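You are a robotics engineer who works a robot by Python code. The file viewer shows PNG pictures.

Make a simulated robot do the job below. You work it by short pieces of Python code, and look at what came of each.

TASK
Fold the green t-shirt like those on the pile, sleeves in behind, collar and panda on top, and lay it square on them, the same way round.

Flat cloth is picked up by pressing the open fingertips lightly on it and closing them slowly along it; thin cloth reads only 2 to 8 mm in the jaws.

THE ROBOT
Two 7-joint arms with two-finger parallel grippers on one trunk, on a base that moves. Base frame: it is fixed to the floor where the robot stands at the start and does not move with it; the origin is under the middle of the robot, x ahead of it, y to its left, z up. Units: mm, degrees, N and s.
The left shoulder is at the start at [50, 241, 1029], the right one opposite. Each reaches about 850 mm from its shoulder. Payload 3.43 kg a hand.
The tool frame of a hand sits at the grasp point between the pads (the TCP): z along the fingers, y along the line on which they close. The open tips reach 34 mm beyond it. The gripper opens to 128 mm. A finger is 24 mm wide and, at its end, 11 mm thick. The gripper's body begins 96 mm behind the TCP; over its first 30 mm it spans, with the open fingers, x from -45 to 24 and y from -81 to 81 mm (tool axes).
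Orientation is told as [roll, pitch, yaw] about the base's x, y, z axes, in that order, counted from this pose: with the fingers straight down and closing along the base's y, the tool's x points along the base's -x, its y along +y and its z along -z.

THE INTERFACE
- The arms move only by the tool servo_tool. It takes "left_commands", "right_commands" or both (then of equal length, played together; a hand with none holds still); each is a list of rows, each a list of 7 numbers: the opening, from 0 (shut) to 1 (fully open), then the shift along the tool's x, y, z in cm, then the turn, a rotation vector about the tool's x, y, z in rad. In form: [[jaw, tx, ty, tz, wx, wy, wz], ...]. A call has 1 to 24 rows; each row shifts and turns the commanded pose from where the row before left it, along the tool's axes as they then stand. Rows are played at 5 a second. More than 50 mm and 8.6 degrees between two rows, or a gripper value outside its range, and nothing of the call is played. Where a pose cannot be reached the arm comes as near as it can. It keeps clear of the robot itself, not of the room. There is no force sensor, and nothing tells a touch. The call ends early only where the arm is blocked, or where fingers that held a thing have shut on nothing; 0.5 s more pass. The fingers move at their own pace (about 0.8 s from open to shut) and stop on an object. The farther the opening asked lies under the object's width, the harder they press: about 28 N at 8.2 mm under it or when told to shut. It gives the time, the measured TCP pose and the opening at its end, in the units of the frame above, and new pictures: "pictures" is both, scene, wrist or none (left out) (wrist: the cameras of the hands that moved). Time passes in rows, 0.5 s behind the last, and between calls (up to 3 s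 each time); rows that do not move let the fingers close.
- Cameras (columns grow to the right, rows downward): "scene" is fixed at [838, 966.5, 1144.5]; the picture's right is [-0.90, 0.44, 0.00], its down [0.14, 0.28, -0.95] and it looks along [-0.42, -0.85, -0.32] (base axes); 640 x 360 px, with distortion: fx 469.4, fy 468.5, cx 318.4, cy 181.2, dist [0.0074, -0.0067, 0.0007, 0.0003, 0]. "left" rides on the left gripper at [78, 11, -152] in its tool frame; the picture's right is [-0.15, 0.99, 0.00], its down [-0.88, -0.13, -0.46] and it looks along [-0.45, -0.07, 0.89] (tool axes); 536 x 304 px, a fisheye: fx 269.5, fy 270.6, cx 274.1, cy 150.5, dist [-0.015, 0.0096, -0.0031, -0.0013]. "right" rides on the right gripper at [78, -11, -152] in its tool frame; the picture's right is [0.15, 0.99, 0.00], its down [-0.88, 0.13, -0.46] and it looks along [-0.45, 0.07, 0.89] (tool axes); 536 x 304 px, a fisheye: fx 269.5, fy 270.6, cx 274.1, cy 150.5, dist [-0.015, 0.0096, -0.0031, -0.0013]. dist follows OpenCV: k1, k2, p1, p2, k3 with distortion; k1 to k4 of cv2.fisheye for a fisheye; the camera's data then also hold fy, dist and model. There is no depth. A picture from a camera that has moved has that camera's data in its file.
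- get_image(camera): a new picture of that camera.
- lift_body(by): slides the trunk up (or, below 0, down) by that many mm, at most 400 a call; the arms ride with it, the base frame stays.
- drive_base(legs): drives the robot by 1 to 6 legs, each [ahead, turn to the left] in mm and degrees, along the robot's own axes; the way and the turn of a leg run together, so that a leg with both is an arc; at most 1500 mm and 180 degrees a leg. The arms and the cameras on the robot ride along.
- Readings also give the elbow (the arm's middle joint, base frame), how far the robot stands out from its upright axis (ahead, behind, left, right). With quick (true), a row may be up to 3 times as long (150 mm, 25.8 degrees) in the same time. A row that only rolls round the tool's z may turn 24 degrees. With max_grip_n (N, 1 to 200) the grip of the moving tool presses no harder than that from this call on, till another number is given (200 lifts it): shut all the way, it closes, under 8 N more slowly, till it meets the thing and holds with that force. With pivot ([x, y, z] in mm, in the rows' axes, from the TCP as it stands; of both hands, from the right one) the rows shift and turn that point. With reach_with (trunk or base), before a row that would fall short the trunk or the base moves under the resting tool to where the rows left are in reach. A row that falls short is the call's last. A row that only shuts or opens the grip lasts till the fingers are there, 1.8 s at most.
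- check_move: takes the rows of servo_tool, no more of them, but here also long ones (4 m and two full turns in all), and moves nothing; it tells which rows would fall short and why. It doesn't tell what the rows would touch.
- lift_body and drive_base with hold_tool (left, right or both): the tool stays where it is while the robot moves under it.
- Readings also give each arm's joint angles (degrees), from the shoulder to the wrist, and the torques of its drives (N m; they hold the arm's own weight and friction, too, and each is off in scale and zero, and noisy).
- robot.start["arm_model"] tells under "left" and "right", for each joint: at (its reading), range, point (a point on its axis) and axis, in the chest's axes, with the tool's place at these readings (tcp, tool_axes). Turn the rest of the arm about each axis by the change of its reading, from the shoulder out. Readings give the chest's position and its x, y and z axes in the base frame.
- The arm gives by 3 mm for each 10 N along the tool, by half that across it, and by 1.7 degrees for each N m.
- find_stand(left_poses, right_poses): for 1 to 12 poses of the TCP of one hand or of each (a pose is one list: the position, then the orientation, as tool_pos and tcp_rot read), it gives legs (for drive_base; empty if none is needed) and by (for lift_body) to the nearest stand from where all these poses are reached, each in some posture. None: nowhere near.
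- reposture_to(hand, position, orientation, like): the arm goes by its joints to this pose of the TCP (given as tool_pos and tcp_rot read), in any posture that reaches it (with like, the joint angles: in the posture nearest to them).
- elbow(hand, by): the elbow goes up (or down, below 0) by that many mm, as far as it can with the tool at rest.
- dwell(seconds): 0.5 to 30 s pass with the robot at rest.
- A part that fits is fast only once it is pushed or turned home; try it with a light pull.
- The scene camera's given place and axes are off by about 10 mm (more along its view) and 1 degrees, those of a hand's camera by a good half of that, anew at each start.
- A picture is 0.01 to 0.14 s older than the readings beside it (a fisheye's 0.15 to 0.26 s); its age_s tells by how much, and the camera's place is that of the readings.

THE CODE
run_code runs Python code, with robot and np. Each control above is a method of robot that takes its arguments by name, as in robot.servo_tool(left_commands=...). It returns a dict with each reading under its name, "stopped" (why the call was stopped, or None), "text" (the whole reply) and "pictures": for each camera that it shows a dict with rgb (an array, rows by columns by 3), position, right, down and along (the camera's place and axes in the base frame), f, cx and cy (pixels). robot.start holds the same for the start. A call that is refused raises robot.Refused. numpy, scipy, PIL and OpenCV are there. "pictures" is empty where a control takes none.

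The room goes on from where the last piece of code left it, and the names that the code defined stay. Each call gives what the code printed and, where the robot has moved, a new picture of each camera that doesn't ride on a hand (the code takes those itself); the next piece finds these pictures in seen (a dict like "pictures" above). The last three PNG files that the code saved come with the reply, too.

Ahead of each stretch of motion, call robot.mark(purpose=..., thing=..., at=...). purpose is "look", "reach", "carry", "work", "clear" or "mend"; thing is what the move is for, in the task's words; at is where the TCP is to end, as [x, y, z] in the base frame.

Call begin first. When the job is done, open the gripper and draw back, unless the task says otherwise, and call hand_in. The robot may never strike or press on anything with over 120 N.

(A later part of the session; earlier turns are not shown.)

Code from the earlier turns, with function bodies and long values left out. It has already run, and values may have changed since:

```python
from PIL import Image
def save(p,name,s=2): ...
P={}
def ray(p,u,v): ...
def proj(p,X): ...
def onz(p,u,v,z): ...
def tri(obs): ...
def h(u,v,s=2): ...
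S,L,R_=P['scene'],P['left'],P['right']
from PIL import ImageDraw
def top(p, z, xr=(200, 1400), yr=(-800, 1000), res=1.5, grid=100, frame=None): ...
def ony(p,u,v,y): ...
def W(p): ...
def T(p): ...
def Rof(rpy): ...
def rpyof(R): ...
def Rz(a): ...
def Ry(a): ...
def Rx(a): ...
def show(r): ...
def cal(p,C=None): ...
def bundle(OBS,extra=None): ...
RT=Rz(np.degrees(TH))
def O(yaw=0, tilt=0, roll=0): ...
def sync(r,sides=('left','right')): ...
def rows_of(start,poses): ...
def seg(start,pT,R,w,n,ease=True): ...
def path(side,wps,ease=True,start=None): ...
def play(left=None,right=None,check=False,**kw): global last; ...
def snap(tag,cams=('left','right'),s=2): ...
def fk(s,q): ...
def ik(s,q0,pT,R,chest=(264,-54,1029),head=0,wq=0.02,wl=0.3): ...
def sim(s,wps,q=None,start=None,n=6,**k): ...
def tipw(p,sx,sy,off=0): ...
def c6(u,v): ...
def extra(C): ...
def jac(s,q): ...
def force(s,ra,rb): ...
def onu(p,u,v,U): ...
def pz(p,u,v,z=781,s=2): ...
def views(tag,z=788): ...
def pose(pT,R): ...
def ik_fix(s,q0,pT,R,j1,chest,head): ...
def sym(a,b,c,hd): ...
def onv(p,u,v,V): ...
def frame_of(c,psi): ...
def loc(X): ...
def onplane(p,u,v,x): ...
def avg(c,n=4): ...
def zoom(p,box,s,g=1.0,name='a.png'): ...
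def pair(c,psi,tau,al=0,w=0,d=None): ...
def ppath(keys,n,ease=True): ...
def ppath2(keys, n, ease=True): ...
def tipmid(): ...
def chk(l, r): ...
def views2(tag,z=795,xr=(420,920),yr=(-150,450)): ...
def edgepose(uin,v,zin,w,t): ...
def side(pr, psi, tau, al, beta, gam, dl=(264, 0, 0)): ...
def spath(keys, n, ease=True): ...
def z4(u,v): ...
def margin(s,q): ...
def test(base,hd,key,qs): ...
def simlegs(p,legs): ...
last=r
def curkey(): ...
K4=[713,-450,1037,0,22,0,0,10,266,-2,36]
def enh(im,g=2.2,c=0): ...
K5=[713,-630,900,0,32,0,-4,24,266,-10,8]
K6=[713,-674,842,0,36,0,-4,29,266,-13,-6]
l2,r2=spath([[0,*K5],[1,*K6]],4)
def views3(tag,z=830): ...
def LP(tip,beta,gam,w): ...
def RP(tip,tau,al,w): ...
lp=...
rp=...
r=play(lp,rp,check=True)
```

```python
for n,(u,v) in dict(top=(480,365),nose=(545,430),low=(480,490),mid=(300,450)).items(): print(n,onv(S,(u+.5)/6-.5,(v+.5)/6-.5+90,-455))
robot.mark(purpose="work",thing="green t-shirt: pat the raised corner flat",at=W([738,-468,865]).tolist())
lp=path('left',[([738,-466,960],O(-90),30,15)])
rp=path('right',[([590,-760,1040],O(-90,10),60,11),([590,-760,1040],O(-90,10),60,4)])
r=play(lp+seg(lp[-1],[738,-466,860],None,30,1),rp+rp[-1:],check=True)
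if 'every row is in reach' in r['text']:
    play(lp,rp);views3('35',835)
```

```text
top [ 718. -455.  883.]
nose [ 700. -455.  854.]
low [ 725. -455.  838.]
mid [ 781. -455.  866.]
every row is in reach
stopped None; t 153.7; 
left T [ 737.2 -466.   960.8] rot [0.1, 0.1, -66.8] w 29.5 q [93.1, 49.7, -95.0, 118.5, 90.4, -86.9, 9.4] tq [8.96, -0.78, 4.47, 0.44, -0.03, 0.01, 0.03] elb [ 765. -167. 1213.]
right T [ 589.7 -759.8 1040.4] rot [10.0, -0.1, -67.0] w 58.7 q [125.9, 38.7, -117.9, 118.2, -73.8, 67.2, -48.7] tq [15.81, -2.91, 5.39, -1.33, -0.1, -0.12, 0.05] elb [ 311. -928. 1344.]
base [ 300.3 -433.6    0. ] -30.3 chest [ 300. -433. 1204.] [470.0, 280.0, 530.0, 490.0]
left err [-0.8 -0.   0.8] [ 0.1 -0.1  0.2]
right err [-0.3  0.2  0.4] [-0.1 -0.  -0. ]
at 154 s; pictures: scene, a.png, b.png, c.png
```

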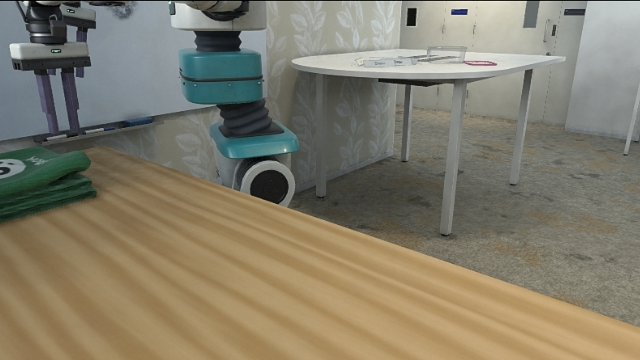

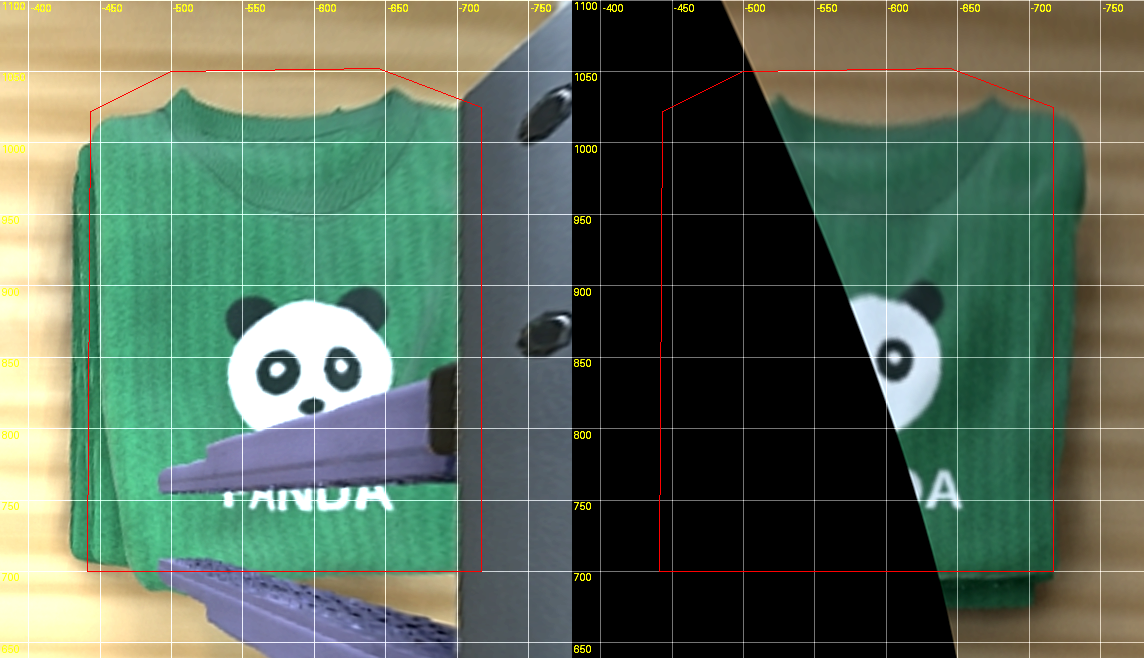

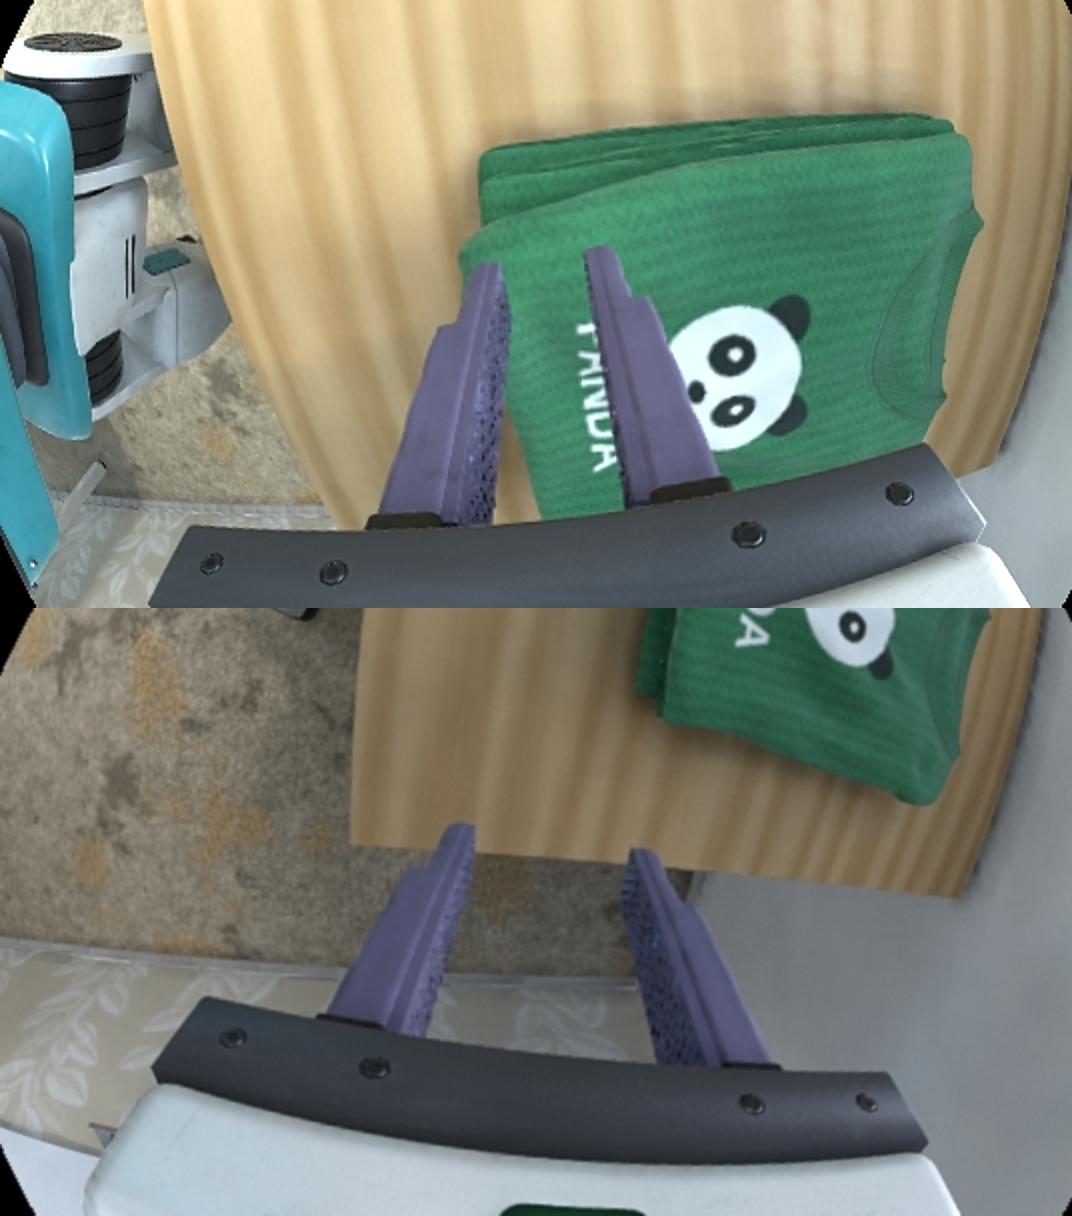

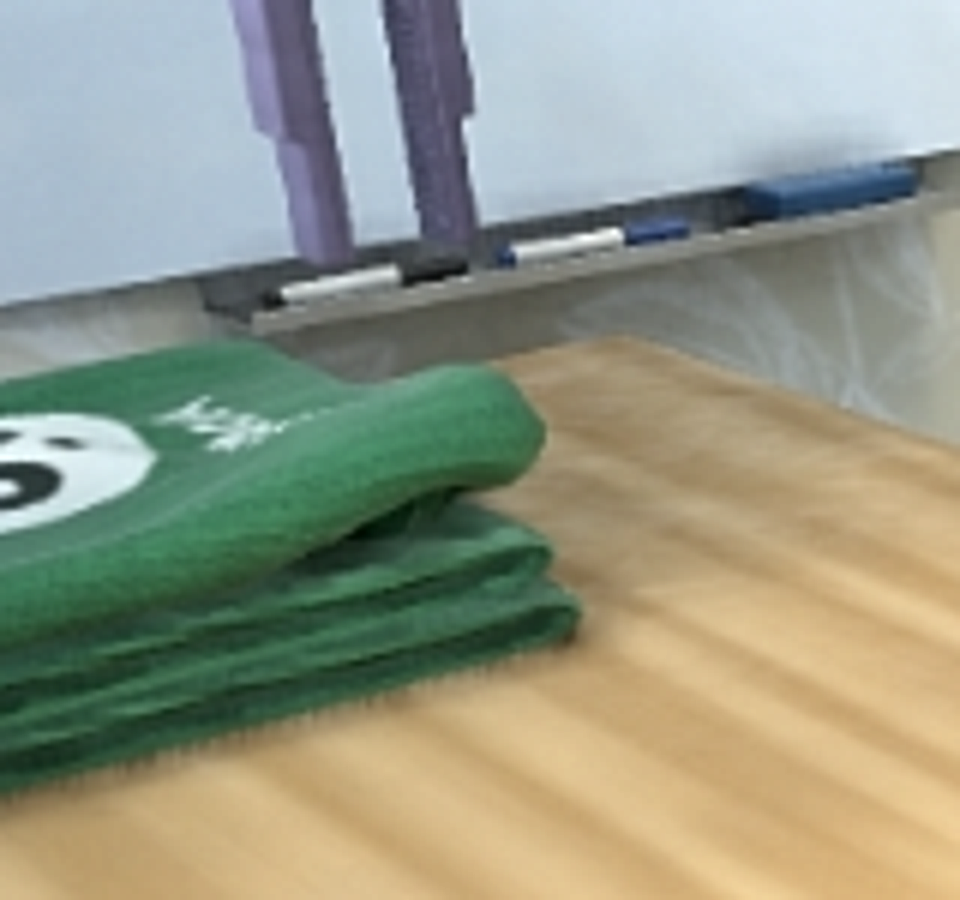

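```python
ra=last
lp=path('left',[([741,-477,915],None,30,3),([741,-477,860],None,30,7)],ease=False)
rb=play(lp);print(force('left',ra,rb));views3('36',830)
```

```text
stopped None; t 156.0; 
left T [ 740.5 -478.2  864.4] rot [0.3, -0.3, -66.9] w 29.5 q [83.5, 45.8, -102.2, 112.9, 78.7, -76.1, 9.5] tq [6.22, 1.59, 2.01, 0.86, -0.1, -0.23, -0.02] elb [ 768. -187. 1175.]
right T [ 588.9 -759.8 1040.9] rot [10.0, -0.1, -67.1] w 58.7 q [125.8, 38.7, -118.0, 118.3, -74.0, 67.0, -48.6] tq [15.43, -1.92, 5.11, -1.0, -0.1, -0.15, 0.09] elb [ 311. -928. 1345.]
base [ 300.3 -433.6    0. ] -30.3 chest [ 299. -433. 1205.] [470.0, 280.0, 510.0, 490.0]
left err [-0.5 -1.2  4.4] [-0.2 -0.4  0.1]
right err [-1.1  0.2  0.9] [-0.1 -0.  -0.1]
[ 1.  -1.3  6.4]
at 156 s; pictures: scene, a.png, b.png, c.png
```

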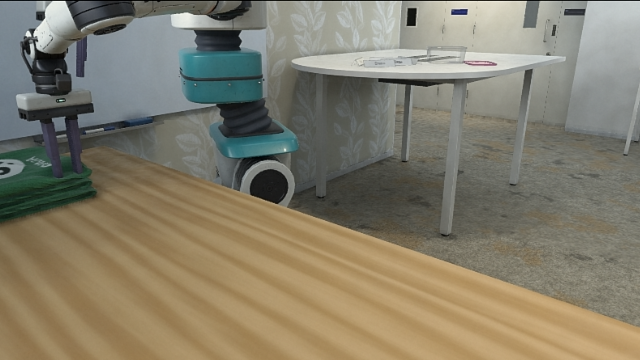

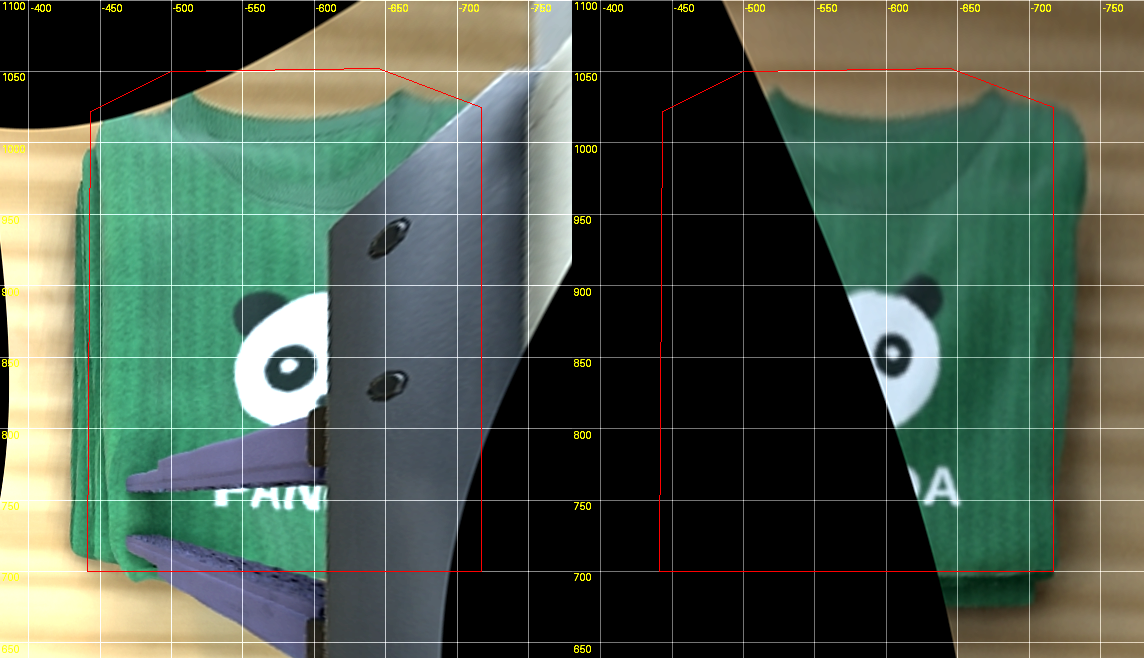

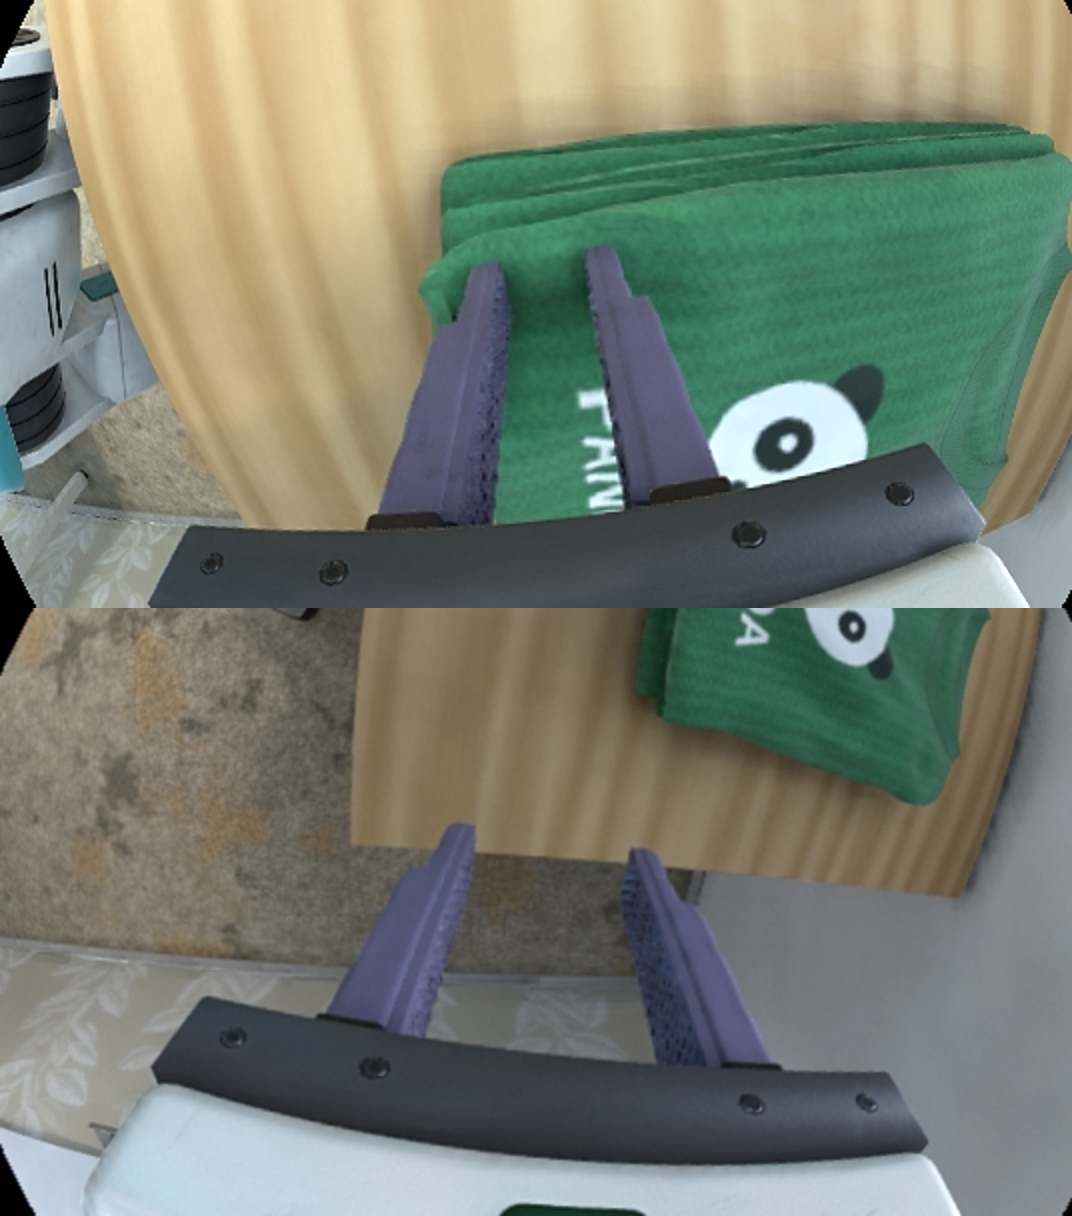

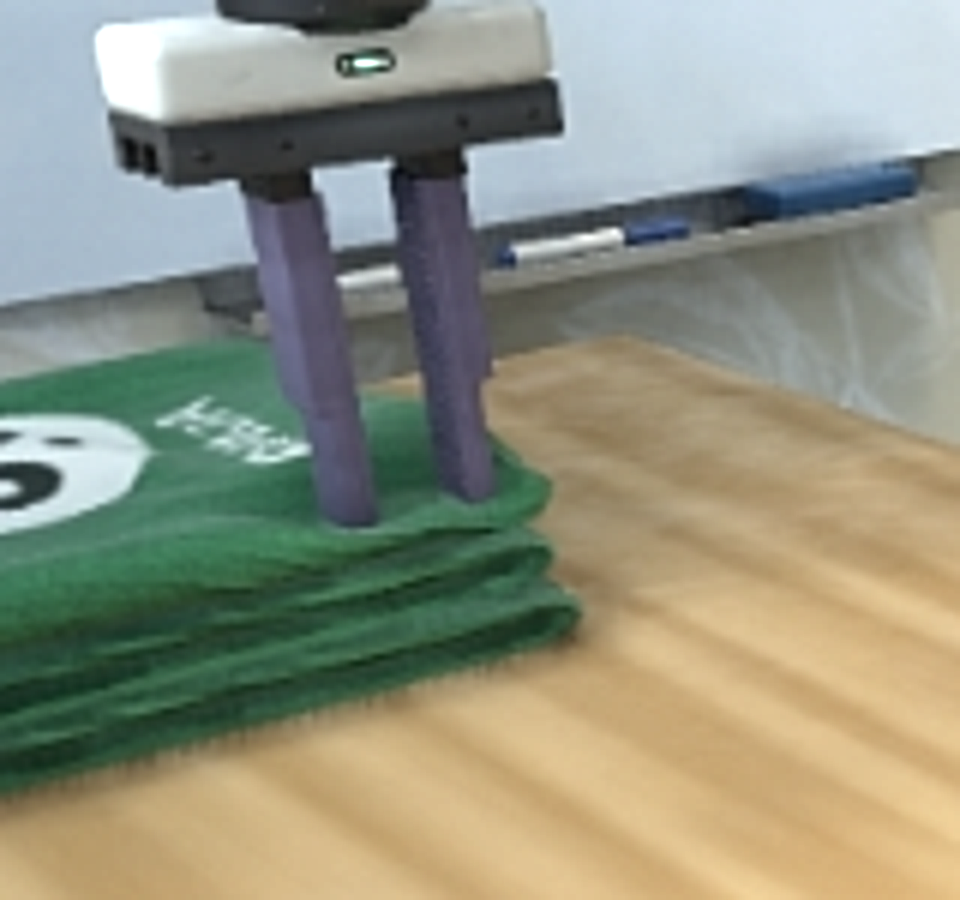

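```python
robot.mark(purpose="clear",thing="green t-shirt on the pile",at=W([760,-400,1040]).tolist())
lp=path('left',[([741,-477,880],None,30,4),([741,-475,925],None,30,3),([760,-400,1040],None,100,6)],ease=False)
play(lp);views3('37',835)
```

```text
stopped None; t 159.0; 
left T [ 759.2 -399.6 1040.2] rot [0.1, -0.3, -67.0] w 99.7 q [102.2, 62.6, -89.6, 120.8, 100.5, -96.5, -0.7] tq [7.95, -2.41, 4.11, -1.72, -0.03, -0.11, 0.03] elb [ 736. -102. 1237.]
right T [ 589.5 -759.8 1040.8] rot [10.0, -0.1, -67.0] w 58.7 q [126.0, 38.8, -117.8, 118.2, -73.7, 67.2, -48.7] tq [15.63, -2.83, 5.25, -1.13, -0.1, -0.07, 0.08] elb [ 310. -928. 1344.]
base [ 300.3 -433.6    0. ] -30.3 chest [ 300. -433. 1203.] [470.0, 280.0, 570.0, 490.0]
left err [-0.8  0.4  0.2] [-0.2 -0.2  0. ]
right err [-0.5  0.2  0.8] [-0.1 -0.  -0. ]
at 159 s; pictures: scene, a.png, b.png, c.png
```

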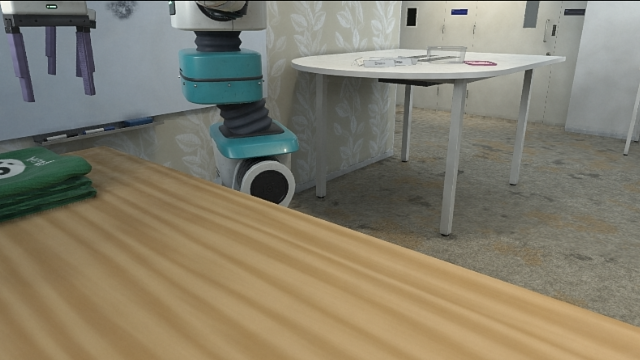

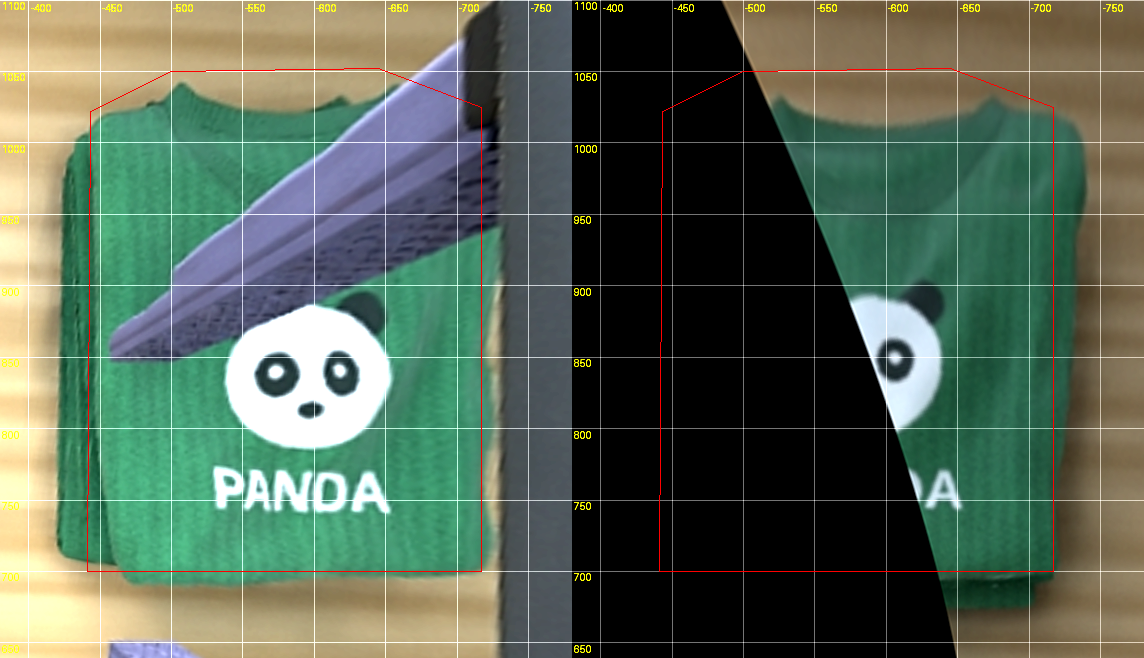

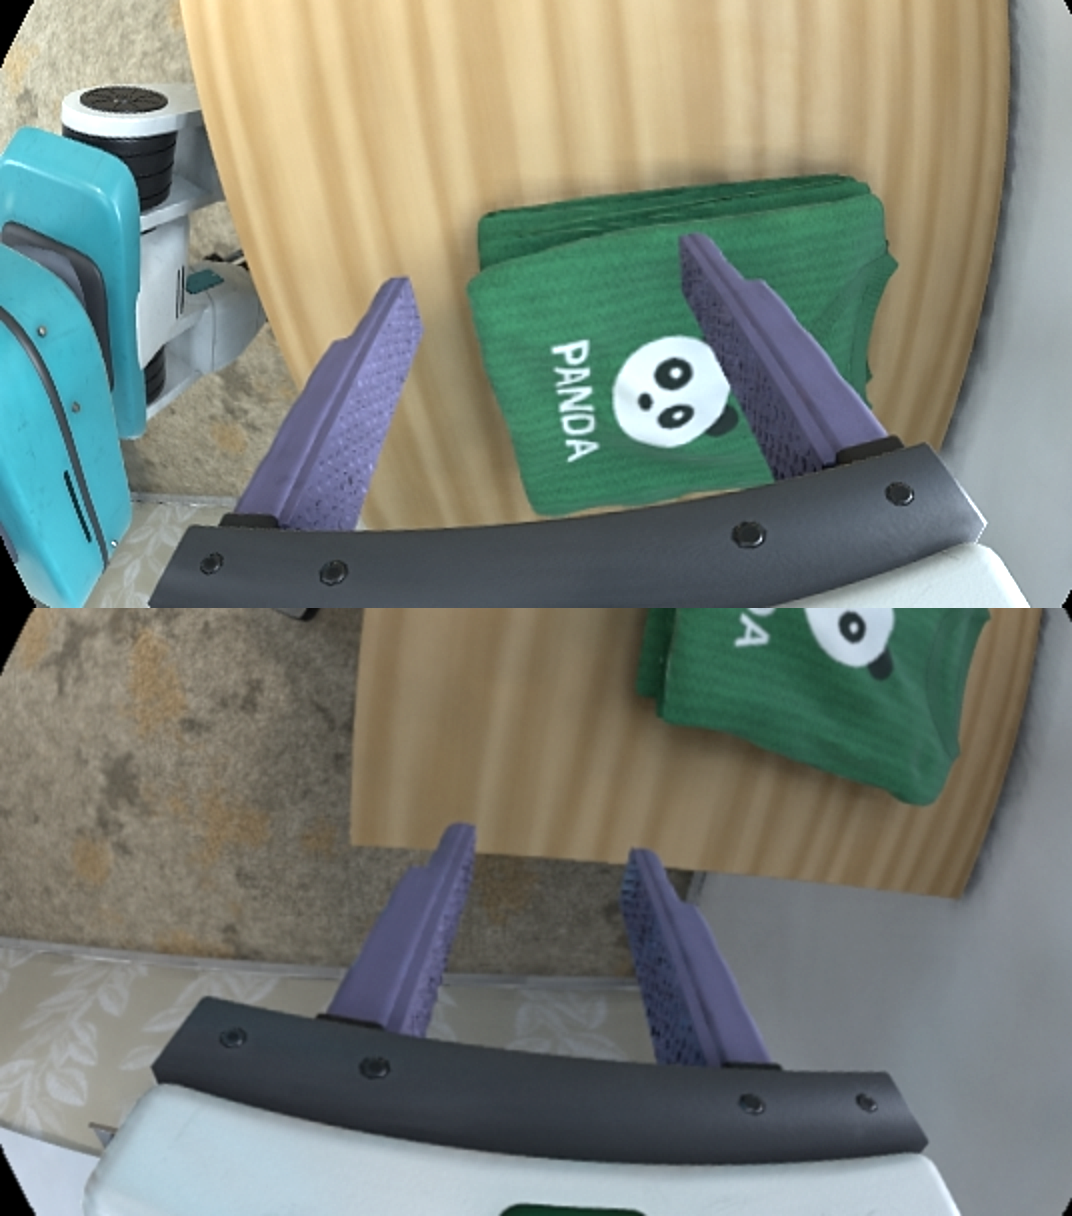

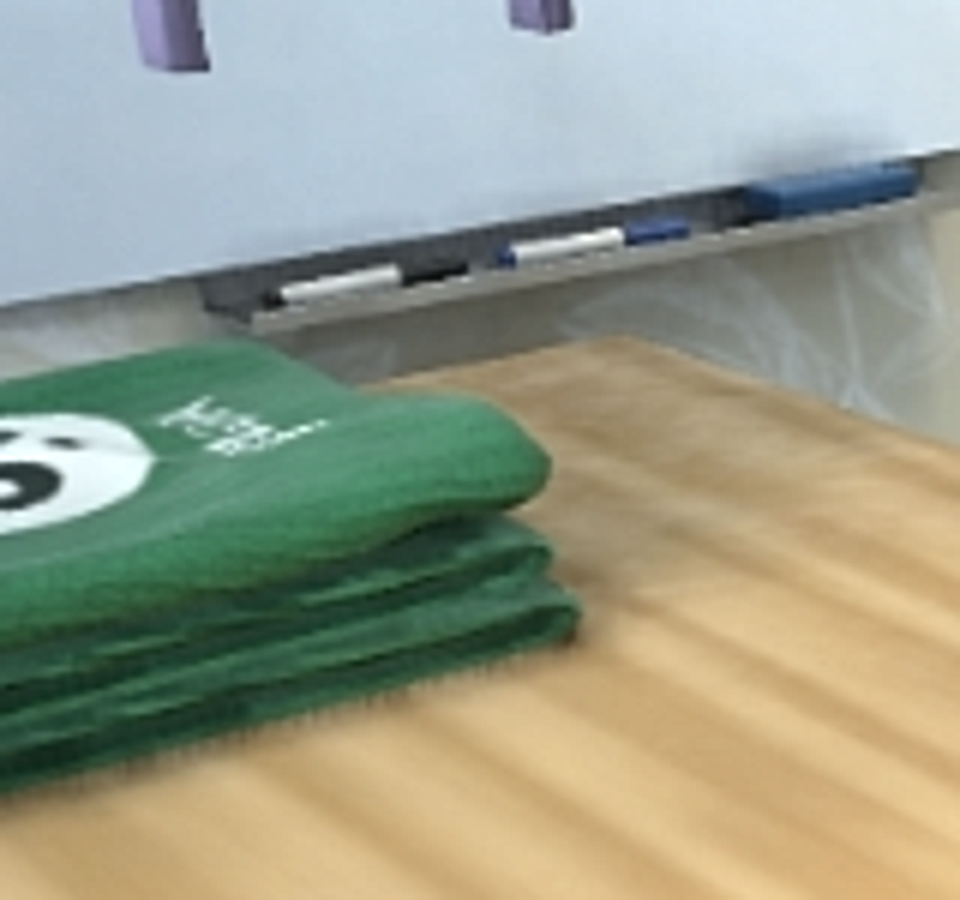

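```python
L34,R34,L35,L37,R37=P['left34'],P['right34'],P['left35'],P['left37'],P['right37']
for nm,o in [('neck L',[(L34,233,156),(L35,985,224),(L37,899,265),(R34,897,690-608),(R37,992,618-608)]),('neck R',[(L34,464,113),(L35,947,398),(R37,961,752-608)]),
             ('nose',[(R34,712,725-608),(L35,697,391),(L37,645,401)]),('near R corner',[(L37,541,515),(R34,513,908-608),(R37,669,716-608)]),('near L corner',[(L37,469,288),(S,183,335)])]:
    X,e=tri([(cal(p),*h(u,v)) for p,u,v in o]);print(nm,T(X).round(),e)
print('right edge far',pz(R37,925,805-608,832),'left edge',pz(L34,152,235,830),pz(L34,200,520,835))
print('corner top',onv(S,(470+.5)/6-.5,(397+.5)/6-.5+90,-470))
d=np.abs(P['scene37']['rgb'][200:215,60:100].astype(float)-S['rgb'][200:215,60:100]).mean();print('pile foot change',d.round(1))
```

```text
neck L [1056. -516.  819.] [1.8, 1.5, 0.8, 1.2, 1.8]
neck R [1053. -672.  821.] [1.2, 1.4, 0.5]
nose [ 813. -588.  848.] [1.8, 0.5, 1.6]
near R corner [ 704. -716.  838.] [2.2, 2.0, 2.6]
near L corner [ 693. -473.  835.] [0.8, 0.8]
right edge far [1005. -737.  832.] left edge [1014. -452.  830.] [ 820. -445.  835.]
corner top [ 717. -470.  868.]
pile foot change 1.9
at 159 s; pictures: none, as the robot has not moved
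```

Request:
hand_in()

```text
Handed in.
```

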